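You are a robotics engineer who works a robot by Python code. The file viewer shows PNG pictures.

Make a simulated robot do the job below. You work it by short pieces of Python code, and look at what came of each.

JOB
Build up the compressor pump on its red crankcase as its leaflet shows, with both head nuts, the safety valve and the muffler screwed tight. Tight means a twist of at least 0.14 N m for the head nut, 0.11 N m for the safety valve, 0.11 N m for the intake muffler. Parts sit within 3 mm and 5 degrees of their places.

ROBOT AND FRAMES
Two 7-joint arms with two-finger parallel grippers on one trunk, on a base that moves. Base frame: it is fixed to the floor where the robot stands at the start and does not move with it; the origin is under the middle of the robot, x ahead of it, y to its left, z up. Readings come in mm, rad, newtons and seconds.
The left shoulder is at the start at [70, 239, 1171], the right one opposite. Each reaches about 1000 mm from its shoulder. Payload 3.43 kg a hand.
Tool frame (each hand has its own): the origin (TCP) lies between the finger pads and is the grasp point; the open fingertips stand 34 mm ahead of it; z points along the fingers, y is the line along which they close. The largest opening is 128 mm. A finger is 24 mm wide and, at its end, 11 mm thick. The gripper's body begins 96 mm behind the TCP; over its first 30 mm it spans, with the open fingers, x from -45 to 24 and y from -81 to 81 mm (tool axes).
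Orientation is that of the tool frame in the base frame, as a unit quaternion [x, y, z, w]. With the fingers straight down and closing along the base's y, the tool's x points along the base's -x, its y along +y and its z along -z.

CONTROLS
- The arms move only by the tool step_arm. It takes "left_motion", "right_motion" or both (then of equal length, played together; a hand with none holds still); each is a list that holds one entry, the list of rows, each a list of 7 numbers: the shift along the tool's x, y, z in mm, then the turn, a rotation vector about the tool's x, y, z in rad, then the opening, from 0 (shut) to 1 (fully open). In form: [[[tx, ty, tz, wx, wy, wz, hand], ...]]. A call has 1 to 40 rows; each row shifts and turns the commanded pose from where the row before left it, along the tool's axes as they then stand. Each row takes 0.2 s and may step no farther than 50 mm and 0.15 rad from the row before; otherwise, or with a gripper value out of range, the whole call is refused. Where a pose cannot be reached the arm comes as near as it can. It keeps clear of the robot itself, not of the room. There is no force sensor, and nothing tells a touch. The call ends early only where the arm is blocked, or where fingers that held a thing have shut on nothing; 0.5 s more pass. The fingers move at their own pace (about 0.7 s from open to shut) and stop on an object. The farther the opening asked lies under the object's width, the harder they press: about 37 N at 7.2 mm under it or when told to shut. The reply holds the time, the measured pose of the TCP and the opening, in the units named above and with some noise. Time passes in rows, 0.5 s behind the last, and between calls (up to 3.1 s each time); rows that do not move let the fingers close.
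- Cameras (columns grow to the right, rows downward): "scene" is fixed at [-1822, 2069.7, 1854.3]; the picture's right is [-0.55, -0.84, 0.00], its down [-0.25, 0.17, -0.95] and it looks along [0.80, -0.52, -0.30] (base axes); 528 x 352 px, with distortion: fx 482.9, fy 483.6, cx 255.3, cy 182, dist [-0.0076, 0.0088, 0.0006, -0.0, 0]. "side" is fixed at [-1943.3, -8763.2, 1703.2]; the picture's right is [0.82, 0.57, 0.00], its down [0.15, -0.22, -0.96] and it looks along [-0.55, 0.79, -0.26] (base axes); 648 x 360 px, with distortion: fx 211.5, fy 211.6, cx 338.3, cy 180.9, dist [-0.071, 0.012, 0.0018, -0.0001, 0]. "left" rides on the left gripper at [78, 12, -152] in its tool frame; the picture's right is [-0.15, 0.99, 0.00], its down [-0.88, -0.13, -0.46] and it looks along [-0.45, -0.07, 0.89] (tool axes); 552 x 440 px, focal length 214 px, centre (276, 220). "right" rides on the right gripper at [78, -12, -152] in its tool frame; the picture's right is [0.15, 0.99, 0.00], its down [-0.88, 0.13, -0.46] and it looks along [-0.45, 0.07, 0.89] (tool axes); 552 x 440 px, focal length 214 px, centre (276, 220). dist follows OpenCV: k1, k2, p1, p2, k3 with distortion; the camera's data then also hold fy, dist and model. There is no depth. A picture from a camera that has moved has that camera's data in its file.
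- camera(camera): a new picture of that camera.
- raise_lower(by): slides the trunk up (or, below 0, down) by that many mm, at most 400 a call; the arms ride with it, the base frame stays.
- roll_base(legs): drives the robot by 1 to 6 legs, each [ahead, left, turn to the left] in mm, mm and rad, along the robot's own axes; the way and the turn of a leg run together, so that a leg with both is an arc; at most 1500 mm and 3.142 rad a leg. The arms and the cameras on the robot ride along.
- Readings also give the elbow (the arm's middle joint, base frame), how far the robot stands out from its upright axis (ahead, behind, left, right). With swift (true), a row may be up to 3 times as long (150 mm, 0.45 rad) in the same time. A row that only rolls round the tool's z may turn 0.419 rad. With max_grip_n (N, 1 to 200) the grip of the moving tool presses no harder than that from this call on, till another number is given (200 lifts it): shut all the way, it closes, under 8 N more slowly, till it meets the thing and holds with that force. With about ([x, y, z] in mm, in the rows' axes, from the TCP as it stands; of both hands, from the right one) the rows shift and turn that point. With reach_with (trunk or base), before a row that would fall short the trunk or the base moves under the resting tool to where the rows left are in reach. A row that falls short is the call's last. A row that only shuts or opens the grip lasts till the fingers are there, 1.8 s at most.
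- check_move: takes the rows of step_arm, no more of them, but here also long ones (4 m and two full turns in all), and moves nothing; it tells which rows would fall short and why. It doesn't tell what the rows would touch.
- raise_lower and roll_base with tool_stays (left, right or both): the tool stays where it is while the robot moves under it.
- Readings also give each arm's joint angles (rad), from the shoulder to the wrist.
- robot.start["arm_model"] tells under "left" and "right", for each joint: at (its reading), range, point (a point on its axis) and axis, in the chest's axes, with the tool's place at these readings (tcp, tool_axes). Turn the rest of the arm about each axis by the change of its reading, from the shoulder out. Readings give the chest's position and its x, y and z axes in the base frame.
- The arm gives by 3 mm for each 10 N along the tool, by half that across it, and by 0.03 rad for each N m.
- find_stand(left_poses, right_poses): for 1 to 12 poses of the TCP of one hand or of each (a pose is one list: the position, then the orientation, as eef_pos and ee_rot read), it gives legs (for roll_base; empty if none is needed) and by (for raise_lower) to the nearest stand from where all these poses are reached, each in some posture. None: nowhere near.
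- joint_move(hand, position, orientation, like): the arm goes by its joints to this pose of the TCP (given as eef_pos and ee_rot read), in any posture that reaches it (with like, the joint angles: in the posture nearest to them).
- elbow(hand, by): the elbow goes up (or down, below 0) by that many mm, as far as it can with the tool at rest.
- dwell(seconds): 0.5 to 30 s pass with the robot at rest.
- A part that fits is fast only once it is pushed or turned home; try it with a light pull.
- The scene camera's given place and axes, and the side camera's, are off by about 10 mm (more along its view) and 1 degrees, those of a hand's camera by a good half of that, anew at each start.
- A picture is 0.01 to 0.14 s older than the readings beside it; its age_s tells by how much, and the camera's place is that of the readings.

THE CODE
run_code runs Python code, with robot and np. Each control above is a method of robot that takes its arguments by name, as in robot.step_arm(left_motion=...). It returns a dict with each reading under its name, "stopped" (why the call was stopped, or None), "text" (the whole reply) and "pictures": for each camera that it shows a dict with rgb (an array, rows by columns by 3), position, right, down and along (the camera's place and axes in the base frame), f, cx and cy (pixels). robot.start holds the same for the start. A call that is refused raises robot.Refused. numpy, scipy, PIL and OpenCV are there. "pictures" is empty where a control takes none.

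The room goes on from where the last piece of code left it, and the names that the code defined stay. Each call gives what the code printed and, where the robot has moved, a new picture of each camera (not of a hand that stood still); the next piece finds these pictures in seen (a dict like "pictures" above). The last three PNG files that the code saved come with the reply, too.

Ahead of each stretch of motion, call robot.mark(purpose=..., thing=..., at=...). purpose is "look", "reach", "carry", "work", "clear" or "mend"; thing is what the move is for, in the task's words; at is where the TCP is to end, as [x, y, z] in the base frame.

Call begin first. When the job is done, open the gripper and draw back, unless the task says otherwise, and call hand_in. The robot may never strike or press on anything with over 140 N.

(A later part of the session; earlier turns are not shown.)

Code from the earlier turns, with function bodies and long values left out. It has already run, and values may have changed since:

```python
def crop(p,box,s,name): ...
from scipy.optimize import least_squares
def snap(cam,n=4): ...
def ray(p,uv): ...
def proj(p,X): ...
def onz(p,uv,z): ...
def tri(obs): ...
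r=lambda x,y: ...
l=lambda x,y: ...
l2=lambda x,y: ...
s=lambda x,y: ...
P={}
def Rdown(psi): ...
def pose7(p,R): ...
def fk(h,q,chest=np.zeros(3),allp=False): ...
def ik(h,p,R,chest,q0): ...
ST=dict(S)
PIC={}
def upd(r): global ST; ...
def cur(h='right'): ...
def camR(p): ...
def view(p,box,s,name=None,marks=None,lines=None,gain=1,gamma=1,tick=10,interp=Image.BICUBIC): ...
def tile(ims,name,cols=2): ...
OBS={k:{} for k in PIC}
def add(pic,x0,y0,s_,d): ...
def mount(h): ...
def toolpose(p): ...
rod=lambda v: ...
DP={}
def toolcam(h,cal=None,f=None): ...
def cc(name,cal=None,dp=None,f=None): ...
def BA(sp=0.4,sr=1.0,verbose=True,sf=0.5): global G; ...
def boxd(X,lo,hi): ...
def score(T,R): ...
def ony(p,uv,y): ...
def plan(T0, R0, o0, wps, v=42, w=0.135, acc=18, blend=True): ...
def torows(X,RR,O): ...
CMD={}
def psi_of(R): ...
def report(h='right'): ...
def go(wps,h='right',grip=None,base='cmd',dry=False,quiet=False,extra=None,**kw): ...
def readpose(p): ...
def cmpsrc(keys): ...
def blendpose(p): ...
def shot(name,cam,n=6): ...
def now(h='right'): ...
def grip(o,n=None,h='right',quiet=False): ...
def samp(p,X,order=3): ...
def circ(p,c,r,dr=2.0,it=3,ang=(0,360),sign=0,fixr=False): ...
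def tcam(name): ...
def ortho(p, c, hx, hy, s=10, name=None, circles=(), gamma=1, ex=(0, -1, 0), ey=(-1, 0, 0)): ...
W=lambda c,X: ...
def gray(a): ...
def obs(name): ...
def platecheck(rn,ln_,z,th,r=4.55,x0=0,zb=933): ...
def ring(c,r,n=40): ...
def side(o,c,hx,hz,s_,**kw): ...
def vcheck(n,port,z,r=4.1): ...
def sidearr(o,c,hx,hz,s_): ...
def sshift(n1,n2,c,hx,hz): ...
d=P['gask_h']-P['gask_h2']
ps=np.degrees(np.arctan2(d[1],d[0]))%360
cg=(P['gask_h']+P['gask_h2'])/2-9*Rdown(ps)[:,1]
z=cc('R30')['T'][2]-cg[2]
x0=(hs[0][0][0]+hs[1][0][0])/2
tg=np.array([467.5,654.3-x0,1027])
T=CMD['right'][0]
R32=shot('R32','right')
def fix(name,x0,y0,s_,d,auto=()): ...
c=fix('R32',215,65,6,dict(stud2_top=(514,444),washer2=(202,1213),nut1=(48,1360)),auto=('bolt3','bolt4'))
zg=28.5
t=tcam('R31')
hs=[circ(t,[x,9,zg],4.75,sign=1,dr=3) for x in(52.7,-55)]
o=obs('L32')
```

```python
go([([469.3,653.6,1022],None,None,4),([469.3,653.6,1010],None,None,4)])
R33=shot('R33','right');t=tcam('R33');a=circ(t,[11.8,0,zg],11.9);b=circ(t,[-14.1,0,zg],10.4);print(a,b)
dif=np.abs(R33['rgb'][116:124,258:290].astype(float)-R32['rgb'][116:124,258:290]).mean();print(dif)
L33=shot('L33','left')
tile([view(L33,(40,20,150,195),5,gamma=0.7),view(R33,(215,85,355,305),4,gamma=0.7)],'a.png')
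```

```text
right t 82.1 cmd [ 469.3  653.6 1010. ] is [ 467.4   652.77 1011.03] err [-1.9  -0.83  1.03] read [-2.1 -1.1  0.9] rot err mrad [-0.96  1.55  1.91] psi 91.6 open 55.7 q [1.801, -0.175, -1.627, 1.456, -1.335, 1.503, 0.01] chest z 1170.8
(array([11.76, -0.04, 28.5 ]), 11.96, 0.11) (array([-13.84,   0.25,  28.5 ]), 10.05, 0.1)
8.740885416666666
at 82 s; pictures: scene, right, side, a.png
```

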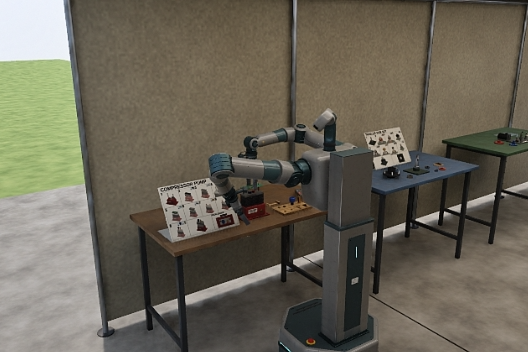

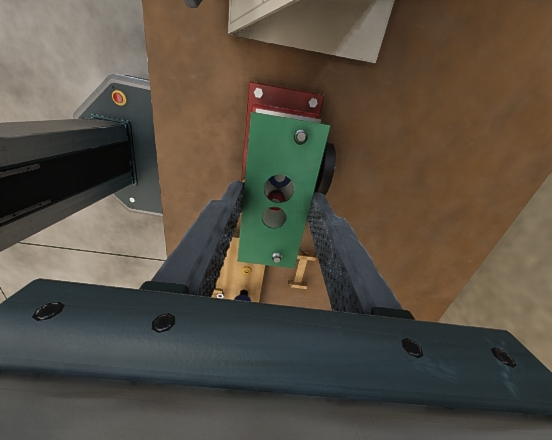

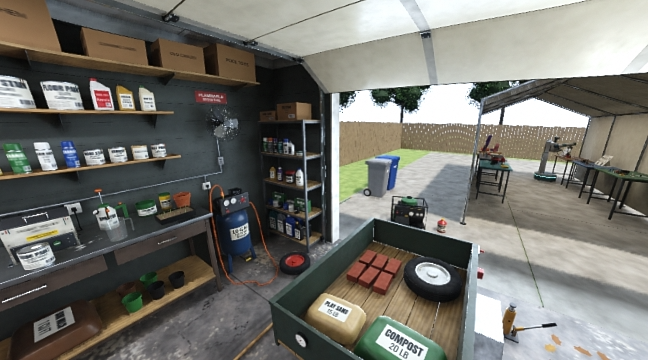

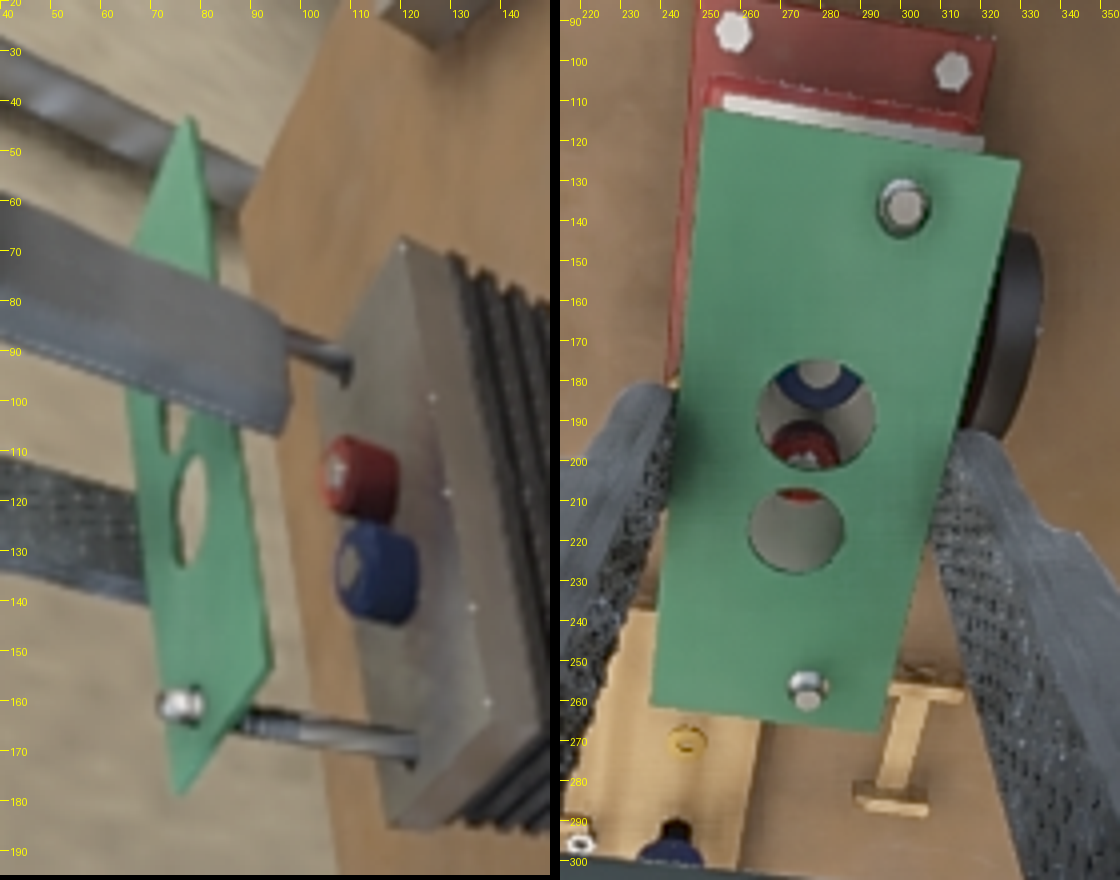

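```python
go([([469.3,653.8,988],None,None,10),([469.3,653.8,975],None,None,4)])
R34=shot('R34','right');L34=shot('L34','left')
assert now()[0][2]<979.5
robot.mark(purpose='clear',thing='gasket',at=[469,653,1040])
grip(0.52,quiet=True)
go([([469.3,653.8,1036],None,None)],quiet=True)
R35=shot('R35','right')
d=P['head_h2']-P['head_h1'];ph=np.degrees(np.arctan2(d[1],d[0]));ch_=(P['head_h1']+P['head_h2'])/2-9*Rdown(ph)[:,1];print(ch_,ph)
robot.mark(purpose='reach',thing='cylinder head',at=[float(ch_[0]),float(ch_[1]),837])
go([([495,560,1040],Rdown(70),None),(np.r_[ch_[:2]+[-10,35],930],Rdown(ph+6),0.58),(np.r_[ch_[:2]+[0,1.5],880],Rdown(ph),0.58)])
R36=shot('R36','right');L36=shot('L36','left')
c=cc('R36');hs=[circ(c,P[n],4.6,sign=1,dr=3) for n in('head_h2','head_h1','head_in','head_out')];print(hs,P['head_h2'],P['head_h1'])
side(obs('L36'),[468,652,950],75,40,8,gamma=0.7).save('a.png')
tile([view(R35,(200,70,360,270),4.5,gamma=0.7),view(c,(200,80,360,280),4.5,gamma=0.7)],'b.png')
```

```text
right t 83.5 cmd [469.3 653.8 975. ] is [468.37 653.41 979.17] err [-0.93 -0.39  4.17] read [-1.  -0.7  3.8] rot err mrad [0.68 5.64 2.12] psi 91.6 open 55.7 q [1.758, -0.178, -1.66, 1.461, -1.372, 1.468, 0.014] chest z 1171.0
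[598.59 181.63 823.86] -21.37288668927974
right t 89.7 cmd [598.59 183.13 880.  ] is [597.12 181.12 879.89] err [-1.47 -2.02 -0.11] read [-1.79 -2.13 -0.1 ] rot err mrad [-2.34 -2.93 -1.1 ] psi -21.4 open 72.3 q [1.717, 0.737, -1.939, 1.703, -1.501, 1.288, 1.304] chest z 1170.1
[(array([644.38, 153.17, 823.86]), 4.54, 0.07), (array([544.39, 192.4 , 823.85]), 4.3, 0.07), (array([620.81, 172.09, 823.84]), 5.2, 0.07), (array([574.52, 190.2 , 823.86]), 5.09, 0.14)] [645.09 153.77 823.86] [545.53 192.73 823.85]
observer shift [0.1  0.51] 3
side view right = [-0.63 -0.78  0.  ]
at 90 s; pictures: scene, right, side, a.png, b.png
```

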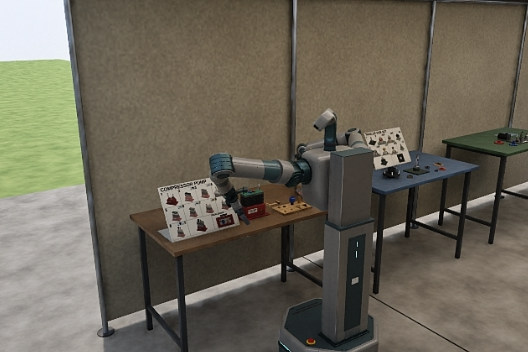

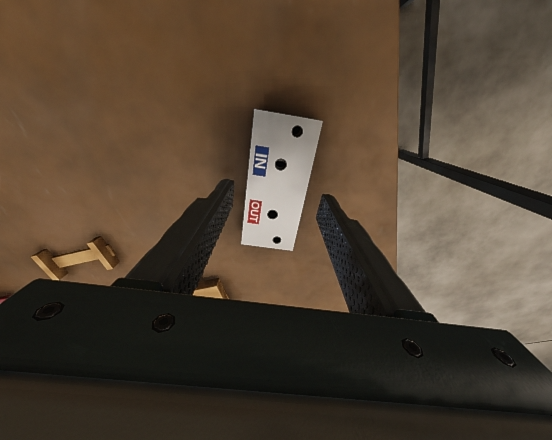

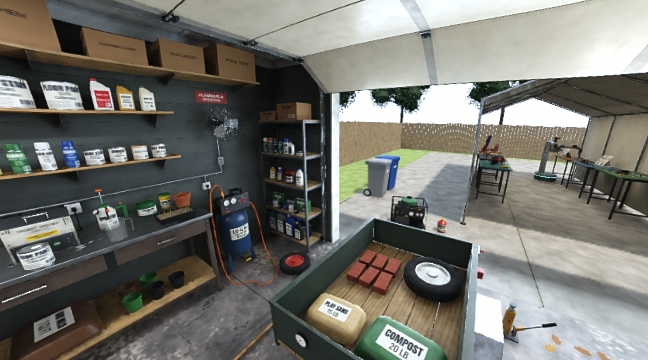

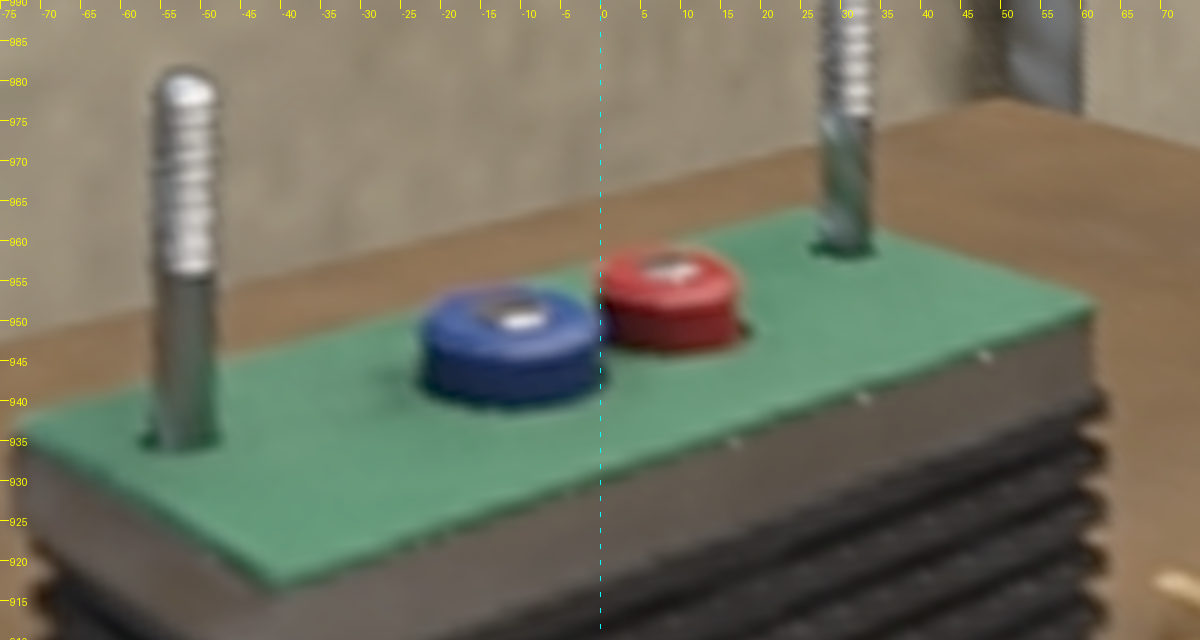

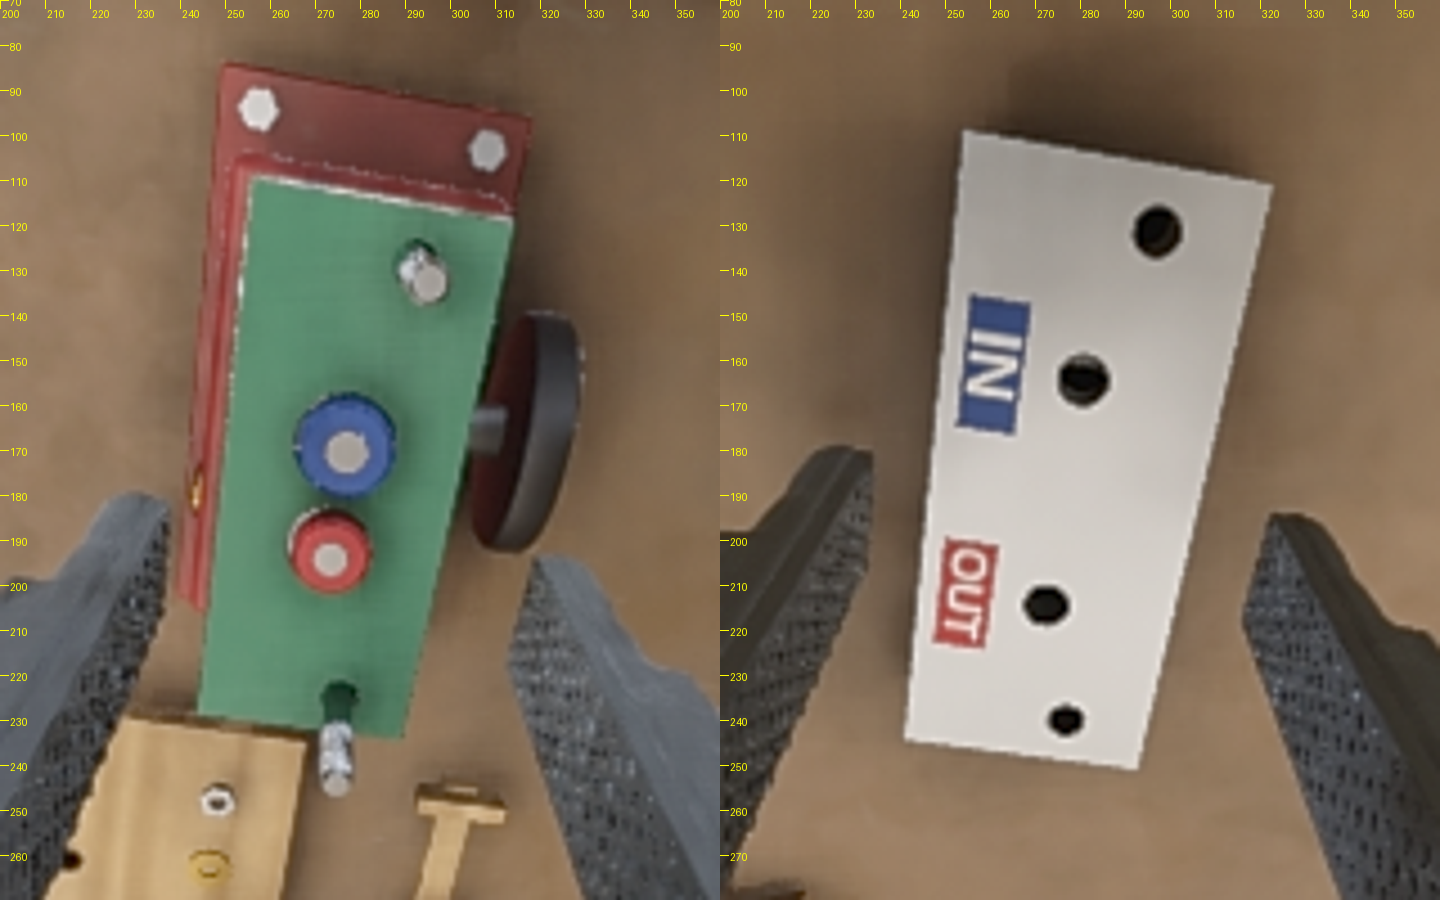

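```python
OBS['R36']={n:proj(c,h[0]) for n,h in zip(('head_h2','head_h1','head_in','head_out'),hs)}
fix('R35',200,70,4.5,dict(stud2_top=(430,285),stud_top=(337,785),washer2=(209,867),nut2=(218,803)),auto=('bolt3','bolt4'))
c=cc('R29');OBS['R29']={n:proj(c,circ(c,P[n],r_,sign=sg)[0]) for n,r_,sg in[('gask_h',4.7,1),('gask_h2',4.7,1),('washer2',10,-1),('nut2',4,1)]}
BA(sp=0.8,sr=1.5,verbose=['head_h','head_in','head_out','tray','stud','nut','washer'])
d=P['head_h2']-P['head_h1'];ph=np.degrees(np.arctan2(d[1],d[0]));ch_=(P['head_h1']+P['head_h2'])/2-9*Rdown(ph)[:,1]
off=cc('R36')['T']-CMD['right'][0];tg=np.r_[ch_[:2],838]-off;print(ch_,ph,off)
robot.mark(purpose='reach',thing='cylinder head',at=list(map(float,tg)))
go([(tg+[0,0,12],Rdown(ph),0.54,18),(tg,None,None,10)])
R37=shot('R37','right');t=tcam('R37');z=cc('R37')['T'][2]-ch_[2];hs=[circ(t,[x,9,z],4.55,sign=1,dr=3) for x in(53.9,-53.9)];print(hs)
assert max(h[2] for h in hs)<0.25
grip(0.34,28)
def holes(name,z,r=4.55):
    t=tcam(name);hs=[circ(t,[x,9,z],r,sign=1,dr=3) for x in(53.9,-53.9)];L=np.linalg.norm(hs[0][0]-hs[1][0]);o=t['position']
    return np.array([o+(h[0]-o)*107.7/L for h in hs]),hs
R38=shot('R38','right');HH,hs=holes('R38',z);print(HH,hs)
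assert max(h[2] for h in hs)<0.25 and 52<ST['right_opening']<58
x0=HH[:,0].mean();zh=(HH[0,2]+z)/2
tg=np.array([468.3,653.3-x0,987.1+26+zh+8])
robot.mark(purpose='carry',thing='cylinder head',at=[float(tg[0]),float(tg[1]),986])
T=CMD['right'][0]
go([(T+[0,0,35],None,None,25),([585,260,960],Rdown(5),None),([510,520,1055],Rdown(70),None),(tg+[2,-7,13],Rdown(90.7),None),(tg,Rdown(91.5),None,14)])
R39=shot('R39','right');L39=shot('L39','left')
fix('R39',0,0,1,{},auto=('bolt3','bolt4'))
hs=platecheck('R39','L39',zh,26,x0=x0,zb=946)
```

```text
R35 dp [ 0.33  0.96  0.4  -0.55 -0.83 -0.01] res [-0.06 -0.3   0.03  0.26 -0.05  0.15  0.09 -0.31  0.13  0.05 -0.03  0.17] T [ 469.49  652.96 1036.96] true-cmd [ 0.19 -0.84  0.96]
cost 147.13873411005625 471
CAL {'left': array([ 3.41,  6.21, -4.03,  1.42,  0.15, -3.42]), 'right': array([-1.06,  0.09, 20.21, -5.46,  2.76, -6.57])} {'left': np.float64(214.2566987947008), 'right': np.float64(214.10067549972268)} sd [0.25 0.33 0.74 1.15 1.13 1.05 0.19 0.31 0.65 0.97 0.78 0.82 0.35 0.31] G [  22.15 -102.57   29.6    53.99   33.82   11.62]
L0 [ 0.69 -0.68  0.42 -1.13 -0.4   0.05] rms 0.16 []
R0 [ 0.22  0.11  0.56 -0.44  0.94 -0.54] rms 0.24 [('head_c', array([ 0.9, -0.2]))]
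L1 [ 0.12 -0.09 -0.09  1.03  0.72  0.  ] rms 0.25 [('head_c2', array([-1. , -0.5]))]
R1 [-0.04 -0.75 -0.72 -1.1  -0.75  0.92] rms 0.22 [('cc_top2', array([ 0.9, -0. ])), ('gask_c4', array([-0.9,  0. ]))]
R2 [-0.43 -0.06 -0.02 -0.05  1.17  0.02] rms 0.12 []
L2 [-0.43  0.36 -0.64 -1.03 -0.08  0.56] rms 0.22 [('head_c', array([-0.2,  0.8]))]
R3 [-1.13  0.51  0.51  1.12  0.13 -0.3 ] rms 0.09 []
R4 [ 0.4  -0.9   0.53  0.12 -0.32 -0.1 ] rms 0.13 []
R6 [ 0.33 -0.32  0.24  0.36 -0.58  0.78] rms 0.13 []
R8 [ 0.89  0.15 -0.29 -0.78  0.21 -0.25] rms 0.11 []
R9 [ 0.14  0.11  0.24 -0.62 -0.16  0.33] rms 0.13 []
R10 [-0.43  0.02 -0.43  0.26 -0.22 -1.37] rms 0.10 []
R15 [-0.02  0.04  0.21 -0.09 -0.97  0.61] rms 0.18 []
R16 [-0.82  0.53 -0.38 -0.6  -0.04  0.79] rms 0.11 []
R32 [-0.27 -1.18 -0.35  1.18  0.98 -0.61] rms 0.10 []
R36 [ 0.48  0.37 -0.13  0.07 -0.11  0.2 ] rms 0.05 []
R35 [ 0.29  0.94  0.33 -0.86 -0.92  0.07] rms 0.14 []
R29 [-0.17  0.48 -0.06 -0.09 -0.35 -1.03] rms 0.18 []
tray1 [358.72 279.93 813.93] [0.39 0.42 0.68]
tray2 [352.19 499.52 813.91] [0.35 0.36 0.68]
tray3 [481.67 502.85 813.93] [0.31 0.33 0.68]
washer1 [386.86 315.66 822.66] [0.38 0.41 0.73]
nut1 [402.68 353.95 820.08] [0.35 0.38 0.71]
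washer2 [448.87 428.43 815.53] [0.3  0.32 0.68]
nut2 [448.52 469.03 819.58] [0.31 0.32 0.71]
stud_base [478.44 599.15 875.43] [0.4  0.4  0.74]
head_h1 [545.12 192.75 823.97] [0.5  0.45 0.75]
head_out [575.04 190.56 823.96] [0.39 0.39 0.75]
head_in [621.41 172.52 823.95] [0.4  0.42 0.75]
head_h2 [644.96 153.59 823.97] [0.42 0.45 0.75]
stud_top [478.08 598.1  987.13] [0.36 0.52 0.76]
stud2_top [475.08 706.48 987.23] [0.35 0.35 0.76]
[598.33 181.55 823.97] -21.417078623646383 [-0.99 -1.65 -0.24]
right t 91.0 cmd [599.32 183.19 838.24] is [598.42 180.2  839.08] err [-0.89 -3.    0.84] read [-1.52 -3.09  1.16] rot err mrad [-2.54 -1.18 -0.54] psi -21.4 open 69.6 q [1.649, 0.724, -1.951, 1.676, -1.55, 1.237, 1.304] chest z 1170.1
[(array([52.33,  8.52, 15.11]), 4.63, 0.07), (array([-55.84,   8.59,  15.11]), 4.48, 0.09)]
right t 92.1 cmd [599.32 183.19 838.24] is [598.13 180.62 839.09] err [-1.19 -2.58  0.85] read [-1.82 -2.69  1.16] rot err mrad [-4.24 -2.12 -0.57] psi -21.4 open 55.7 q [1.649, 0.724, -1.951, 1.676, -1.55, 1.237, 1.306] chest z 1170.1
[[ 52.89   8.97  14.33]
 [-54.81   8.97  14.33]] [(array([52.81,  9.08, 15.11]), 4.62, 0.06), (array([-55.45,   9.07,  15.11]), 4.47, 0.07)]
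right t 96.5 cmd [ 468.3   654.26 1035.82] is [ 468.27  651.8  1037.27] err [-0.03 -2.46  1.45] read [ 0.3  -2.36  1.28] rot err mrad [-2.95 -3.81  1.01] psi 91.6 open 55.7 q [1.845, -0.173, -1.604, 1.443, -1.299, 1.527, 0.003] chest z 1169.5
R39 dp [-0.59  0.17 -0.    0.13  0.5  -0.2 ] res [-0.01 -0.19 -0.07  0.15] T [ 467.68  651.97 1037.27] true-cmd [-0.62 -2.29  1.45]
[(array([52.83,  9.  , 14.72]), 4.63, 0.05), (array([-55.12,   9.01,  14.72]), 4.51, 0.05)]
observer shift [-0.06  0.16] 3
holes [array([475.38, 704.91, 996.43]), array([478.3 , 596.99, 996.74])]
at 96 s; pictures: scene, right, side, a.png, b.png
```

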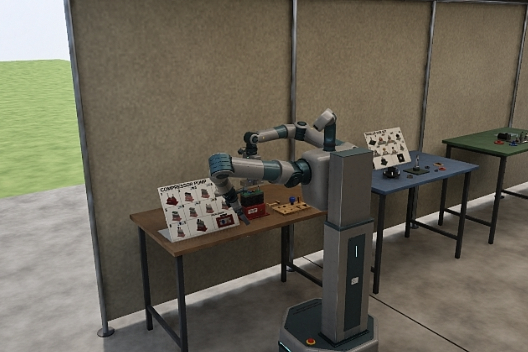

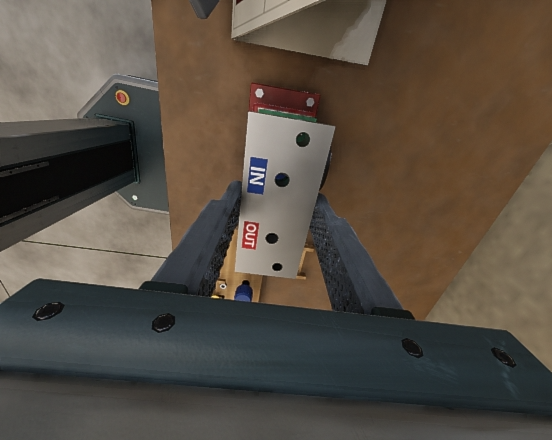

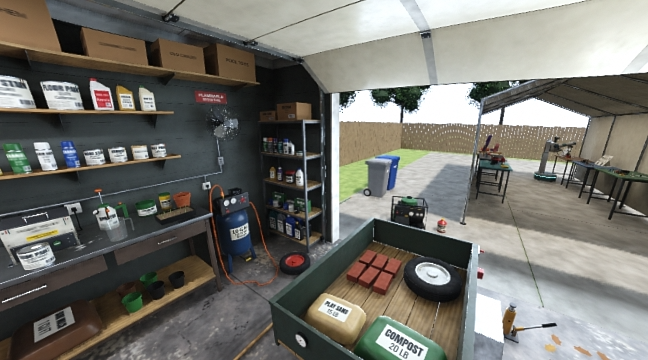

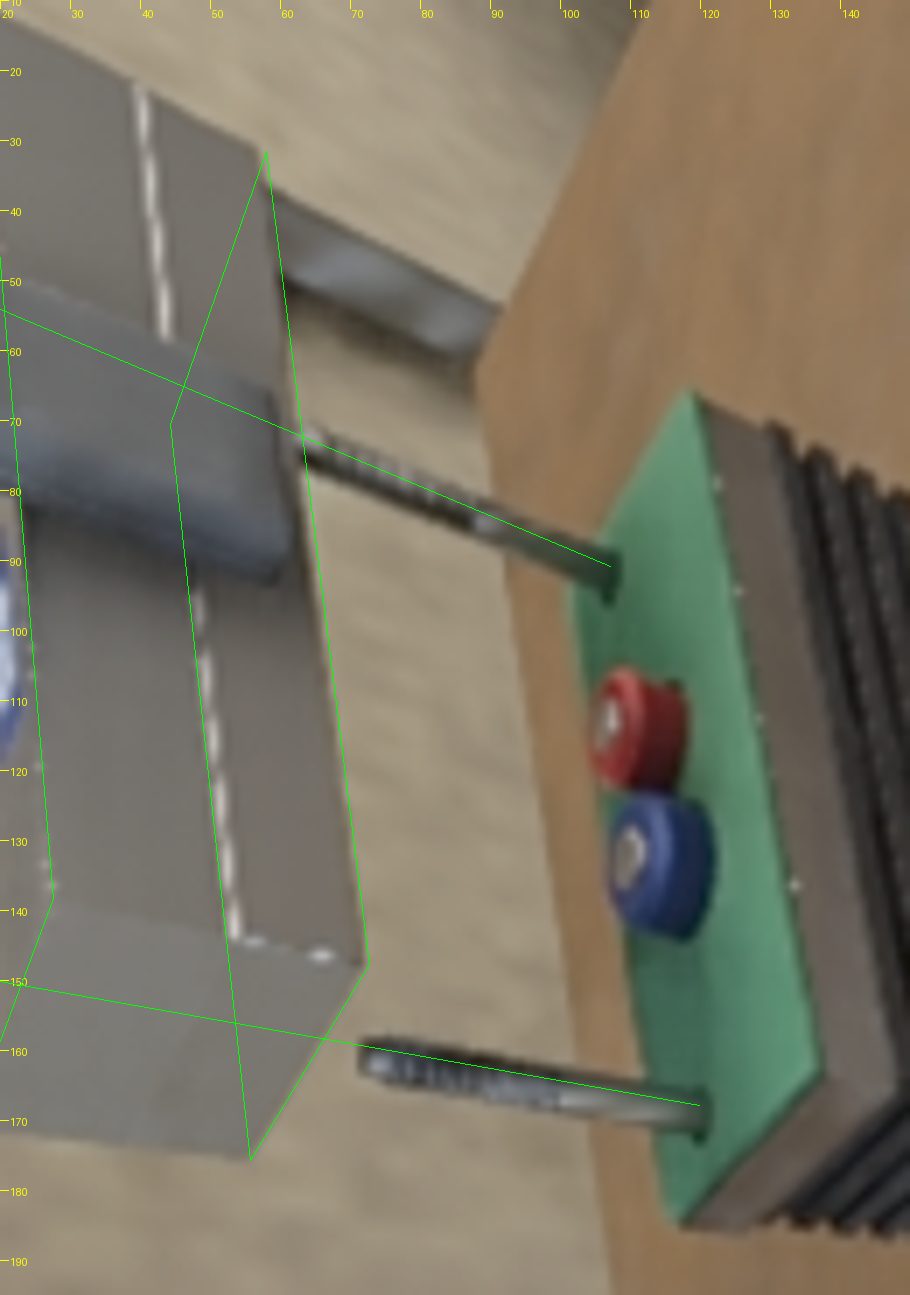

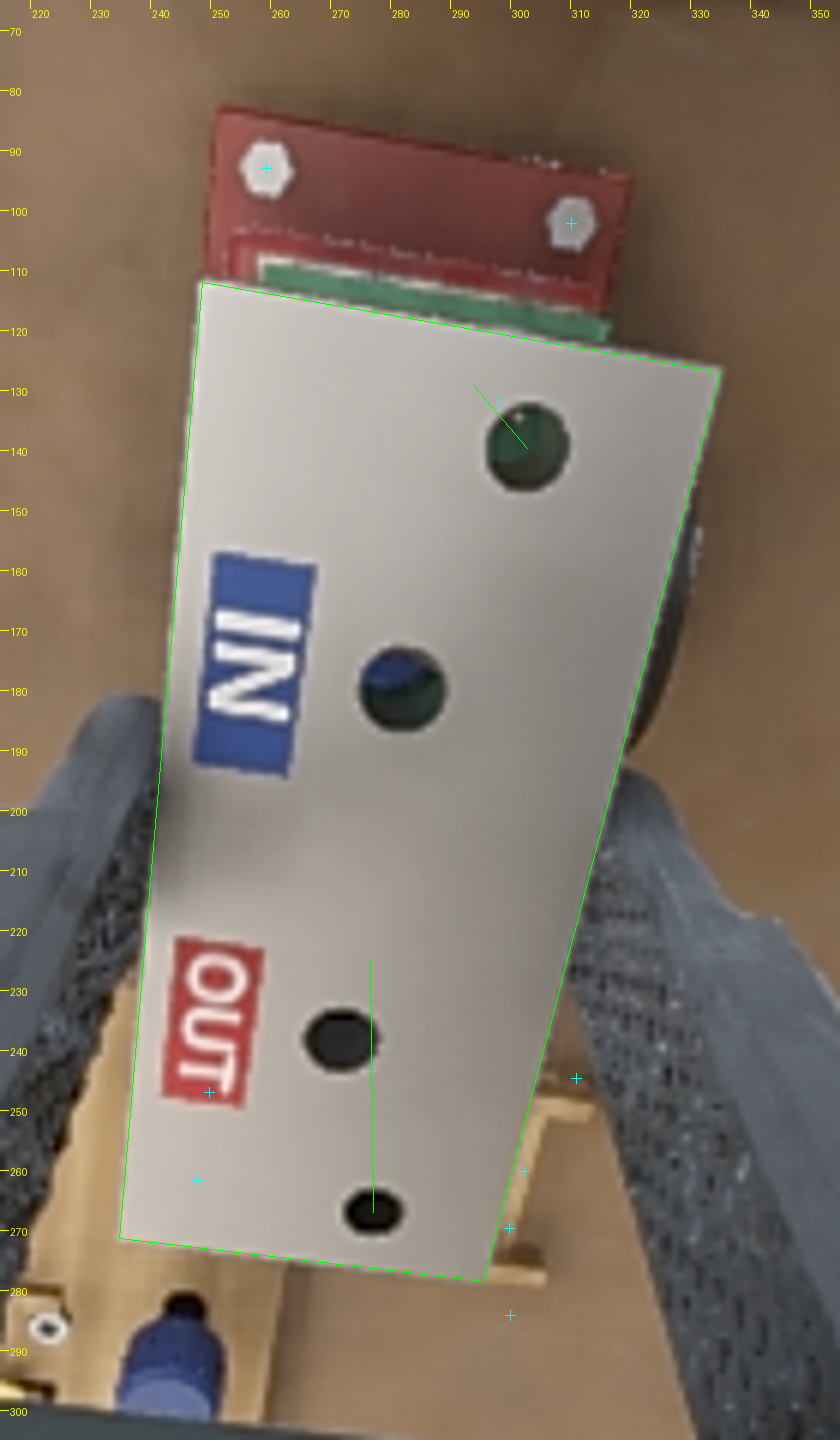

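```python
go([([468.1,655.8,1029.5],None,None,5),([468.1,655.8,1018],None,None,5)])
R40=shot('R40','right');h2=circ(tcam('R40'),[23.8,0,zh],5.2,sign=1);h1=circ(tcam('R39'),[23.8,0,zh],5.2,sign=1);print(h1,h2)
if now()[0][2]<1021.5 and np.linalg.norm(h1[0]-h2[0])<0.5:
    go([([468.1,655.8,992],None,None,9),([468.1,655.8,981.5],None,None,4)])
R41=shot('R41','right');L41=shot('L41','left');print(circ(tcam('R41'),[23.8,0,zh],5.2,sign=1))
side(obs('L41'),[468,652,955],80,45,8,gamma=0.7).save('a.png');view(R41,(200,50,380,320),5,'b.png',gamma=0.7,marks=[proj(cc('R41'),P[n]) for n in P])
```

```text
right t 97.8 cmd [ 468.1  655.8 1018. ] is [ 467.81  654.86 1019.16] err [-0.29 -0.94  1.16] read [-0.3 -1.1  0.9] rot err mrad [-3.47 -3.77  0.93] psi 91.6 open 55.7 q [1.82, -0.18, -1.623, 1.45, -1.321, 1.506, 0.012] chest z 1169.5
(array([23.87,  0.05, 14.72]), 5.31, 0.05) (array([23.86,  0.06, 14.72]), 5.3, 0.05)
right t 99.3 cmd [468.1 655.8 981.5] is [467.11 655.09 986.44] err [-0.99 -0.71  4.94] read [-1.2 -0.7  5. ] rot err mrad [-0.03 -2.28 -1.25] psi 91.4 open 55.7 q [1.775, -0.183, -1.662, 1.461, -1.361, 1.468, 0.021] chest z 1169.5
(array([23.81,  0.07, 14.72]), 5.28, 0.05)
observer shift [0.14 0.48] 3
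side view right = [-0.63 -0.78  0.  ]
at 99 s; pictures: scene, right, side, a.png, b.png
```

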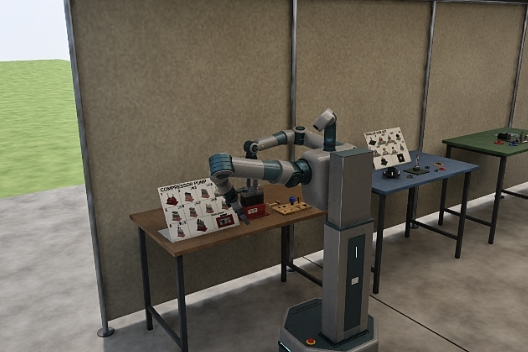

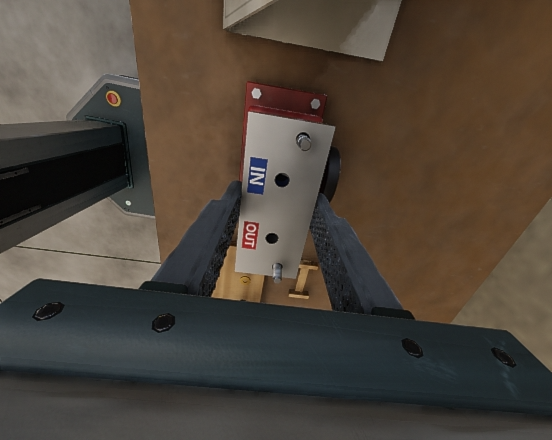

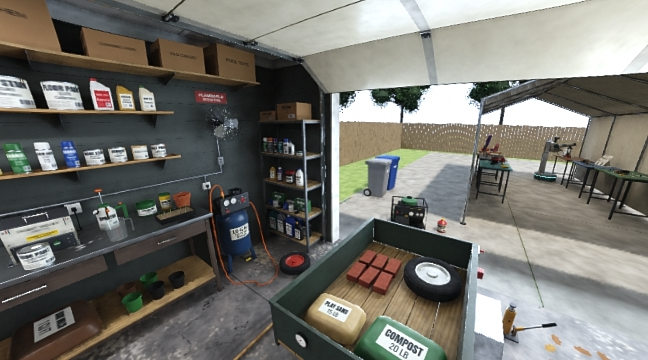

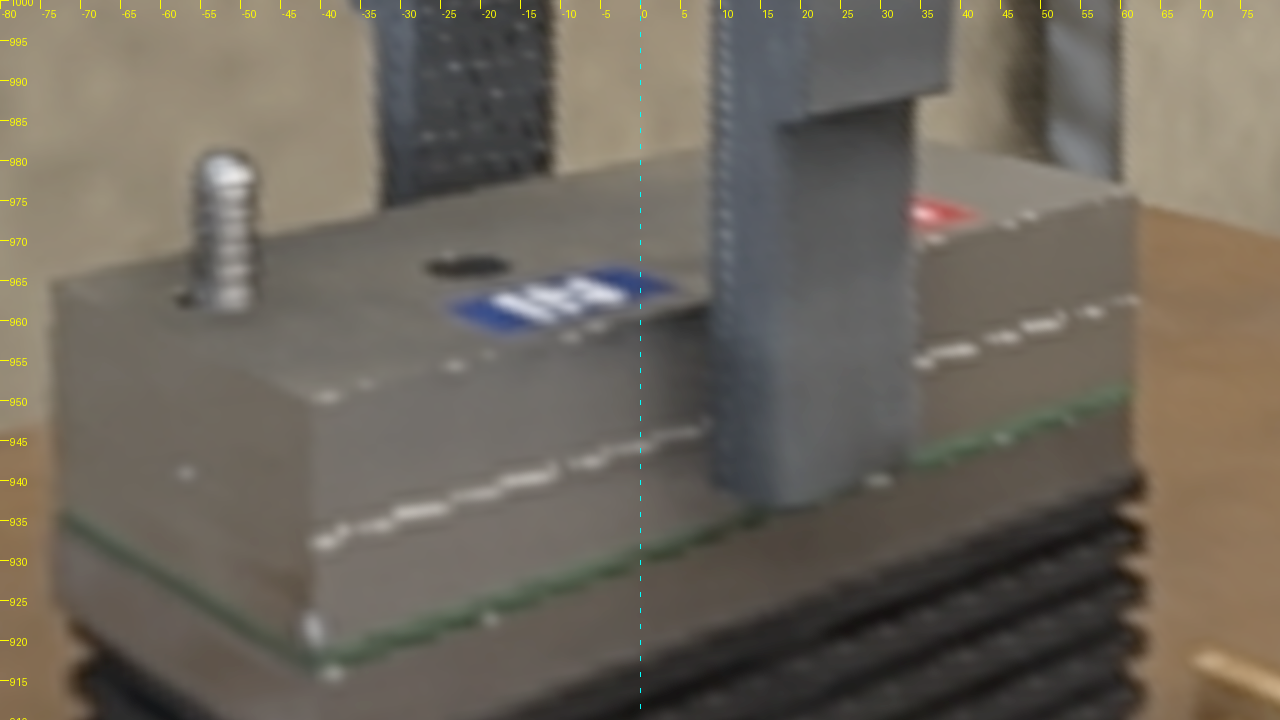

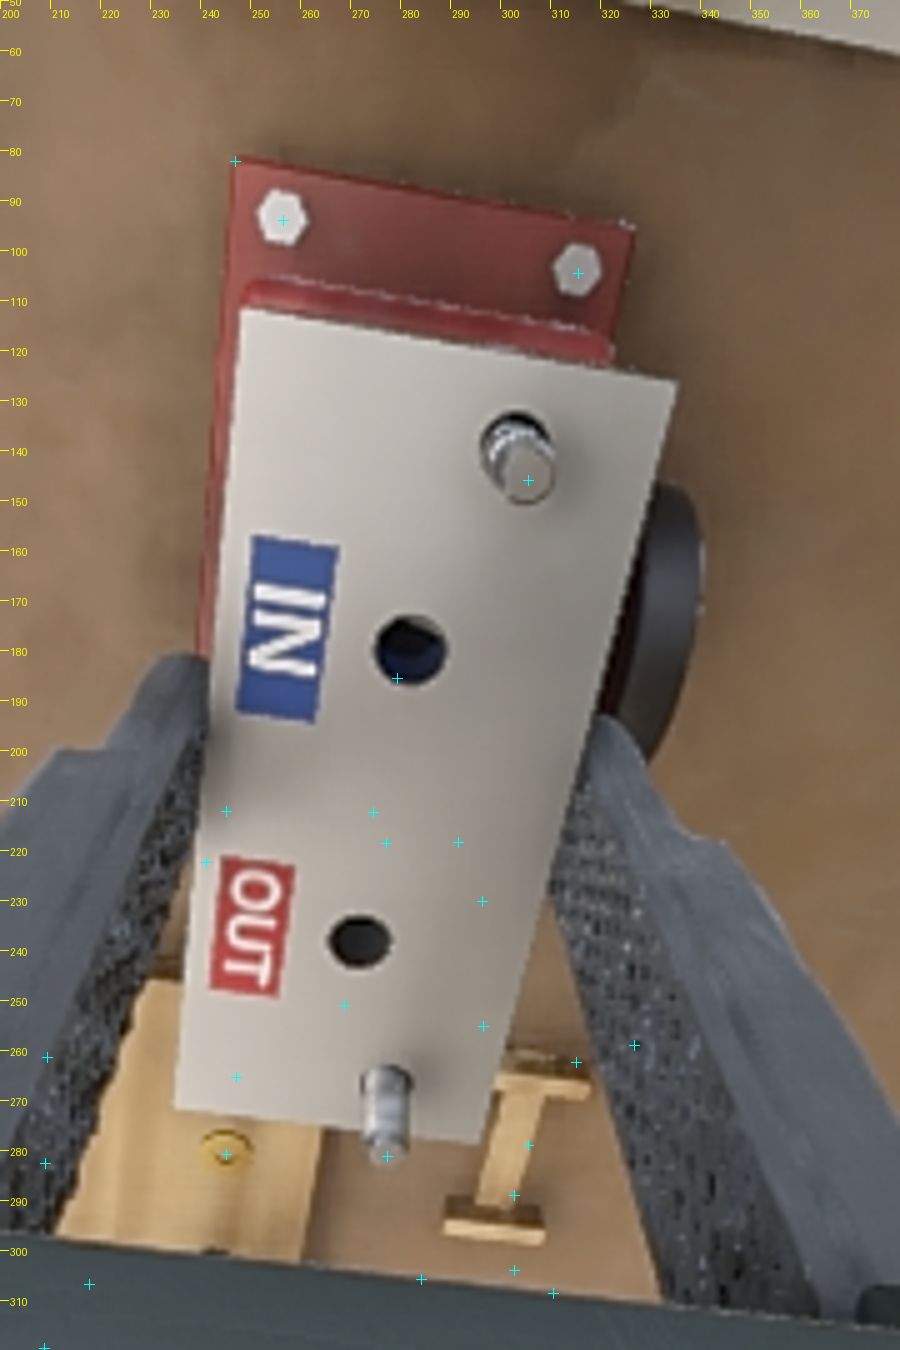

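```python
c=fix('R41',200,50,5,dict(stud2_top=(527,475),stud_top=(388,1153),washer2=(226,1152)),auto=('bolt3','bolt4'))
t=tcam('R41');HIN=W(c,circ(t,[23.8,0,zh],5.2,sign=1)[0]);HOUT=W(c,circ(t,[-26,0,zh],5.2,sign=1)[0]);print(HIN,HOUT)
robot.mark(purpose='clear',thing='cylinder head',at=[468,655,1040])
grip(0.52,quiet=True)
go([([468,655.5,1038],None,None)],quiet=True)
robot.mark(purpose='reach',thing='washer',at=[387,316,853])
go([([450,600,1040],Rdown(105),0.45),([392,345,950],Rdown(174),0.25),([387.5,317.3,885],Rdown(181.5),0.25)])
R42=shot('R42','right');L42=shot('L42','left')
c=cc('R42');print(circ(c,P['washer1'],10,dr=2.5),circ(c,P['washer1'],4.3,dr=2.5))
view(c,(190,110,430,300),6,'a.png',gamma=0.8,marks=[proj(c,P[n]) for n in P])
side(obs('L42'),[468,652,965],80,45,8,gamma=0.7).save('b.png')
```

```text
R41 dp [ 0.18 -0.56  0.21 -0.32 -0.79 -0.72] res [ 0.04  0.01 -0.14  0.    0.    0.05  0.13  0.03  0.02 -0.01] T [467.29 654.53 986.66] true-cmd [-0.81 -1.27  5.16]
[466.83 678.33 971.93] [468.   628.39 971.95]
right t 105.0 cmd [387.5 317.3 885. ] is [386.51 316.8  884.93] err [-0.99 -0.5  -0.07] read [-1.1 -0.6 -0.4] rot err mrad [-0.85 -0.97  1.58] psi -178.4 open 31.8 q [1.555, 0.627, -1.719, 2.353, -1.696, 1.47, -1.442] chest z 1172.3
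(array([386.45, 315.83, 822.66]), 10.25, 0.28) (array([386.83, 315.81, 822.66]), 4.37, 0.15)
observer shift [-0.06  0.26] 3
side view right = [-0.63 -0.78  0.  ]
at 105 s; pictures: scene, right, side, a.png, b.png
```

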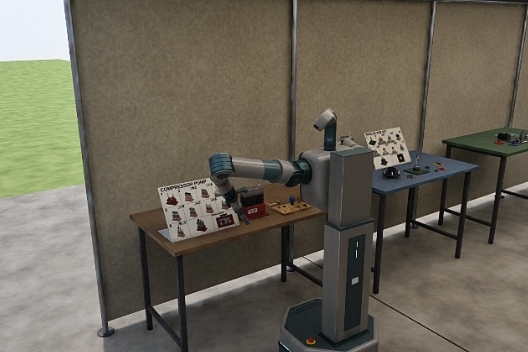

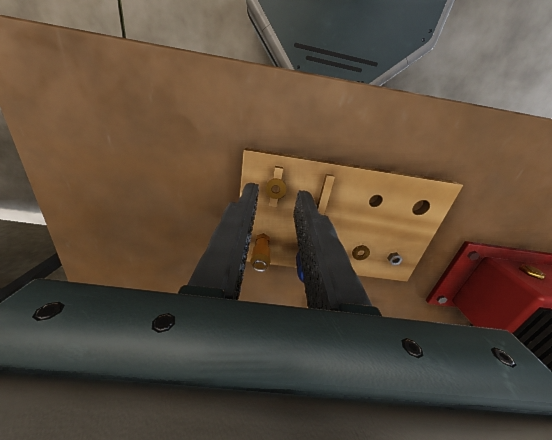

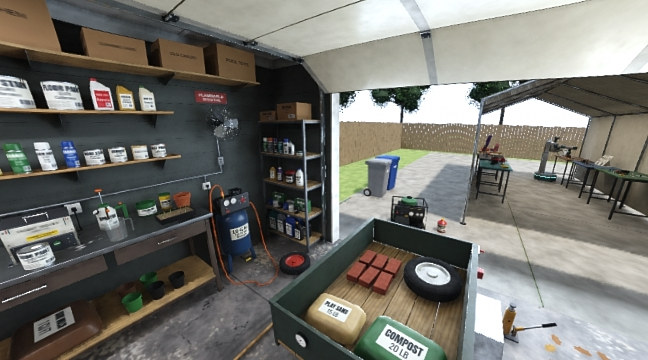

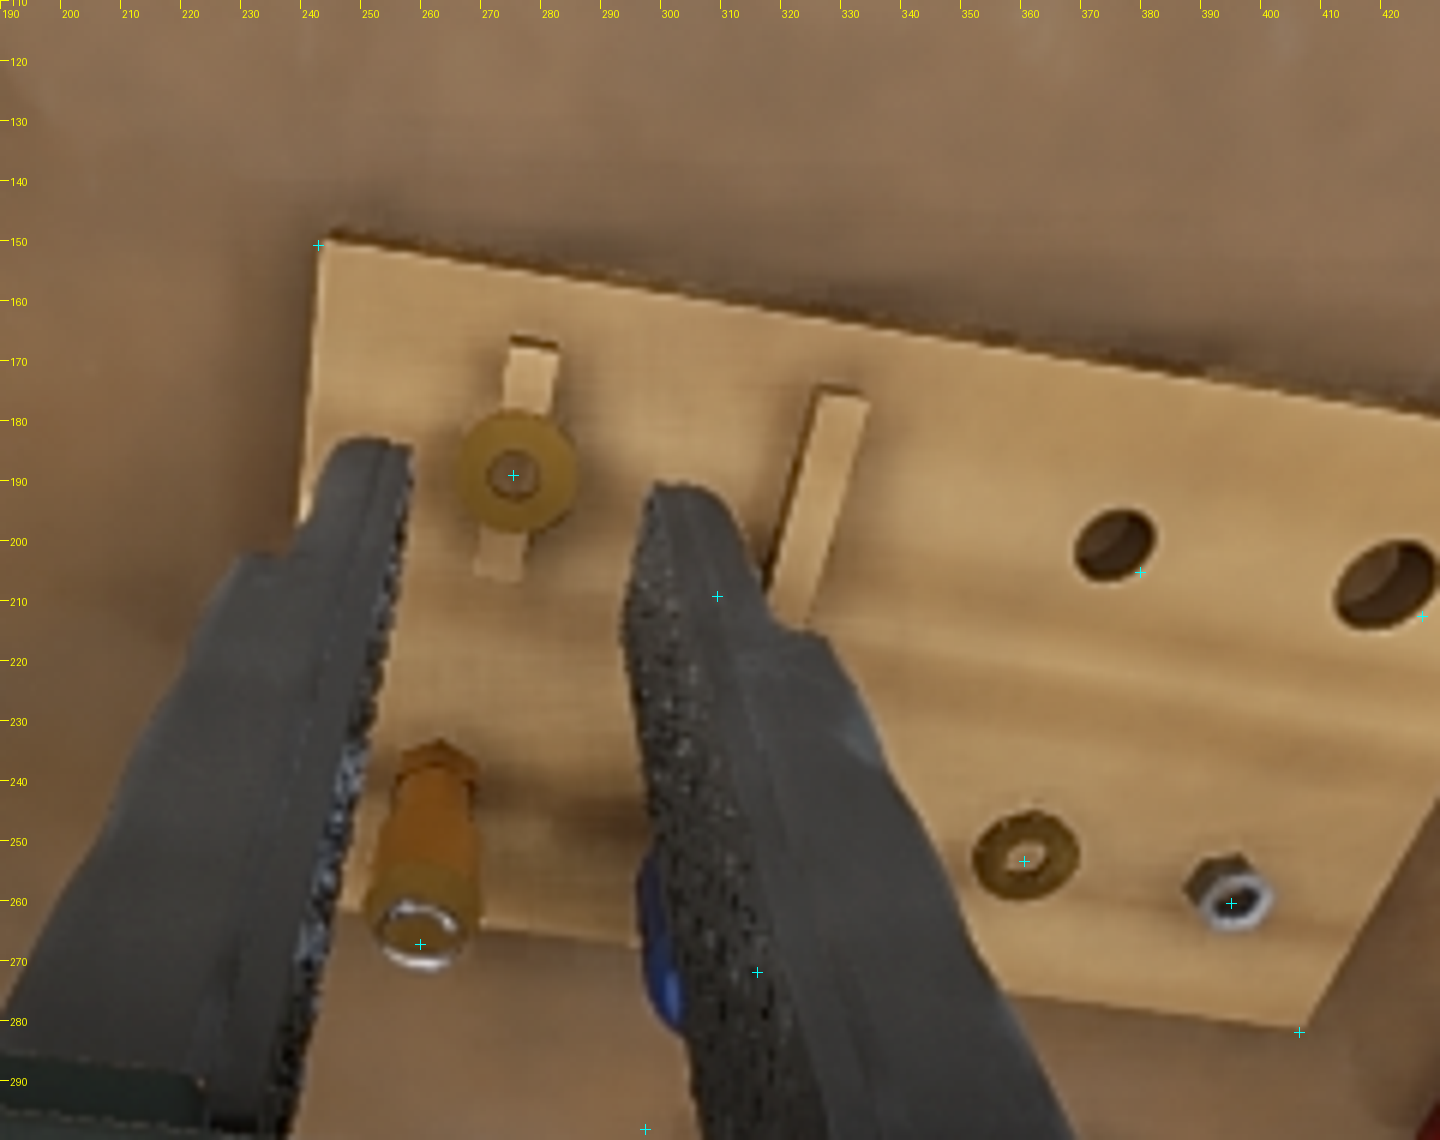

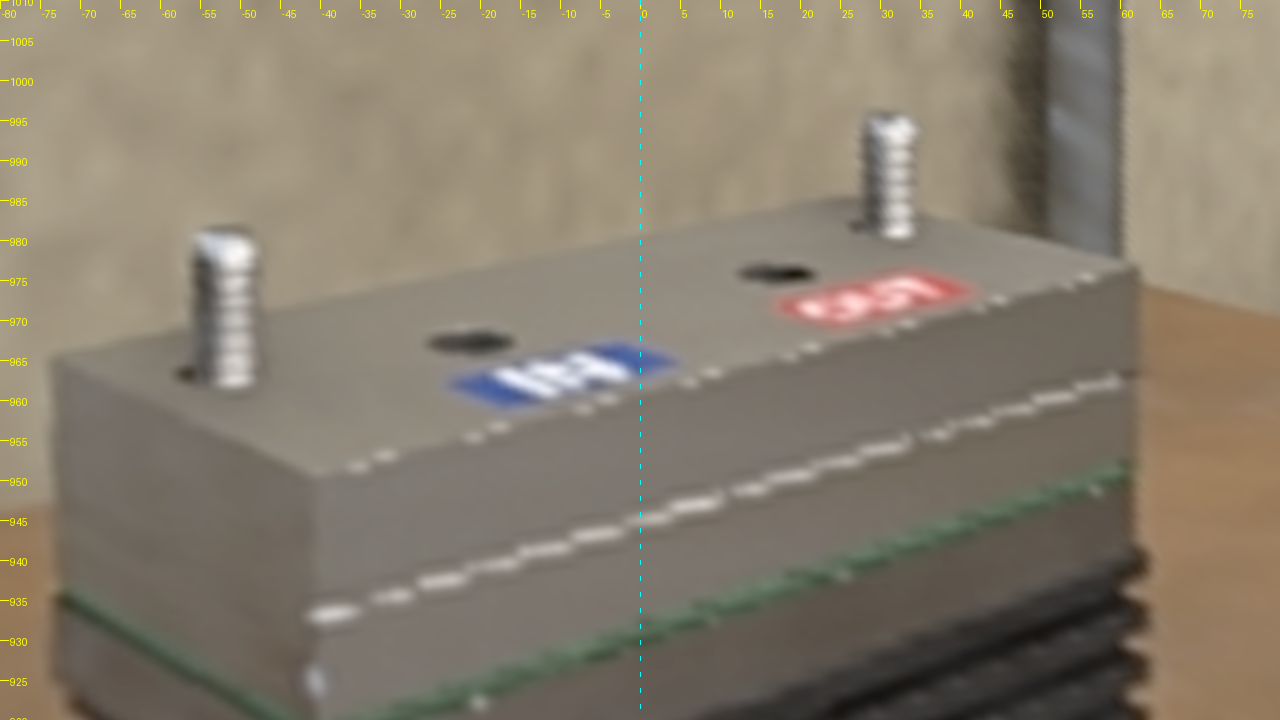

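```python
robot.mark(purpose='reach',thing='washer',at=[387.6,316.3,852.4])
go([([387.6,316.3,861],None,0.225,14),([387.6,316.3,852.4],None,None,7)])
R43=shot('R43','right');t=tcam('R43');z=cc('R43')['T'][2]-P['washer1'][2];a=circ(t,[0,0,z],10,dr=3);print(a)
assert a[2]<0.45 and np.abs(a[0][:2]).max()<2.5
grip(0.08,14)
R44=shot('R44','right');a=circ(tcam('R44'),[0,0,z],4.35,dr=2.5);print(a,circ(tcam('R44'),a[0],10,dr=1.2))
tile([view(R43,(245,170,310,235),10),view(R44,(245,170,310,235),10)],'c.png')
assert 17<ST['right_opening']<22
tg=np.r_[P['stud2_top'][:2]-Rdown(150)[:2,0]*a[0][0]+[0.3,1.2],987.2+z+2+5]
robot.mark(purpose='carry',thing='washer',at=[float(tg[0]),float(tg[1]),1007])
T=CMD['right'][0]
go([(T+[0,0,35],None,None,22),([392,400,975],Rdown(175),None),([440,600,1048],Rdown(158),None),(tg+[-3,-8,15],Rdown(150.5),None),(tg,Rdown(150),None,12)])
R45=shot('R45','right');L45=shot('L45','left')
def studcheck(n,stud,z,r=4.35,zc=992):
    t=tcam('R%d'%n);a=circ(t,[0,0,z],r,dr=2.5);c=cc('R%d'%n);print(a,W(c,a[0]),P[stud],'stud in tool',c['R'].T@(P[stud]-c['T']))
    tile([side(obs('L%d'%n),np.r_[P[stud][:2],zc],26,26,14,gamma=0.8),view(c,(250,175,302,227),14,gamma=0.8,marks=[proj(c,P[stud])])],'a.png')
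    return a
a=studcheck(45,'stud2_top',z,10)
```

```text
right t 106.2 cmd [387.6 316.3 852.4] is [388.6  314.65 853.69] err [ 1.   -1.65  1.29] read [ 0.8 -1.9  1.3] rot err mrad [-3.95 -1.36  1.71] psi -178.4 open 28.8 q [1.496, 0.627, -1.756, 2.335, -1.777, 1.454, -1.45] chest z 1172.3
(array([ 0.51,  0.91, 31.04]), 10.18, 0.1)
right t 107.7 cmd [387.6 316.3 852.4] is [388.58 315.21 853.44] err [ 0.98 -1.09  1.04] read [ 1.2 -1.5  1.2] rot err mrad [-1.85  0.28  1.31] psi -178.4 open 19.2 q [1.494, 0.628, -1.754, 2.335, -1.778, 1.45, -1.45] chest z 1172.3
(array([ 0.31,  0.07, 31.04]), 4.31, 0.06) (array([ 0.39,  0.07, 31.04]), 10.04, 0.15)
right t 111.4 cmd [ 475.65  707.52 1025.24] is [ 475.27  705.9  1026.62] err [-0.38 -1.62  1.39] read [-0.55 -1.92  1.56] rot err mrad [0.49 3.19 3.93] psi 150.2 open 19.2 q [1.784, -0.311, -1.567, 1.234, -1.36, 1.578, -1.084] chest z 1171.7
(array([ 0.38,  0.22, 31.04]), 10.04, 0.18) [474.95 706.3  995.59] [475.08 706.48 987.23] stud in tool [ 0.34  0.45 39.4 ]
observer shift [-0.07  0.22] 3
side view right = [-0.5  -0.87  0.  ]
at 111 s; pictures: scene, right, side, c.png, a.png
```

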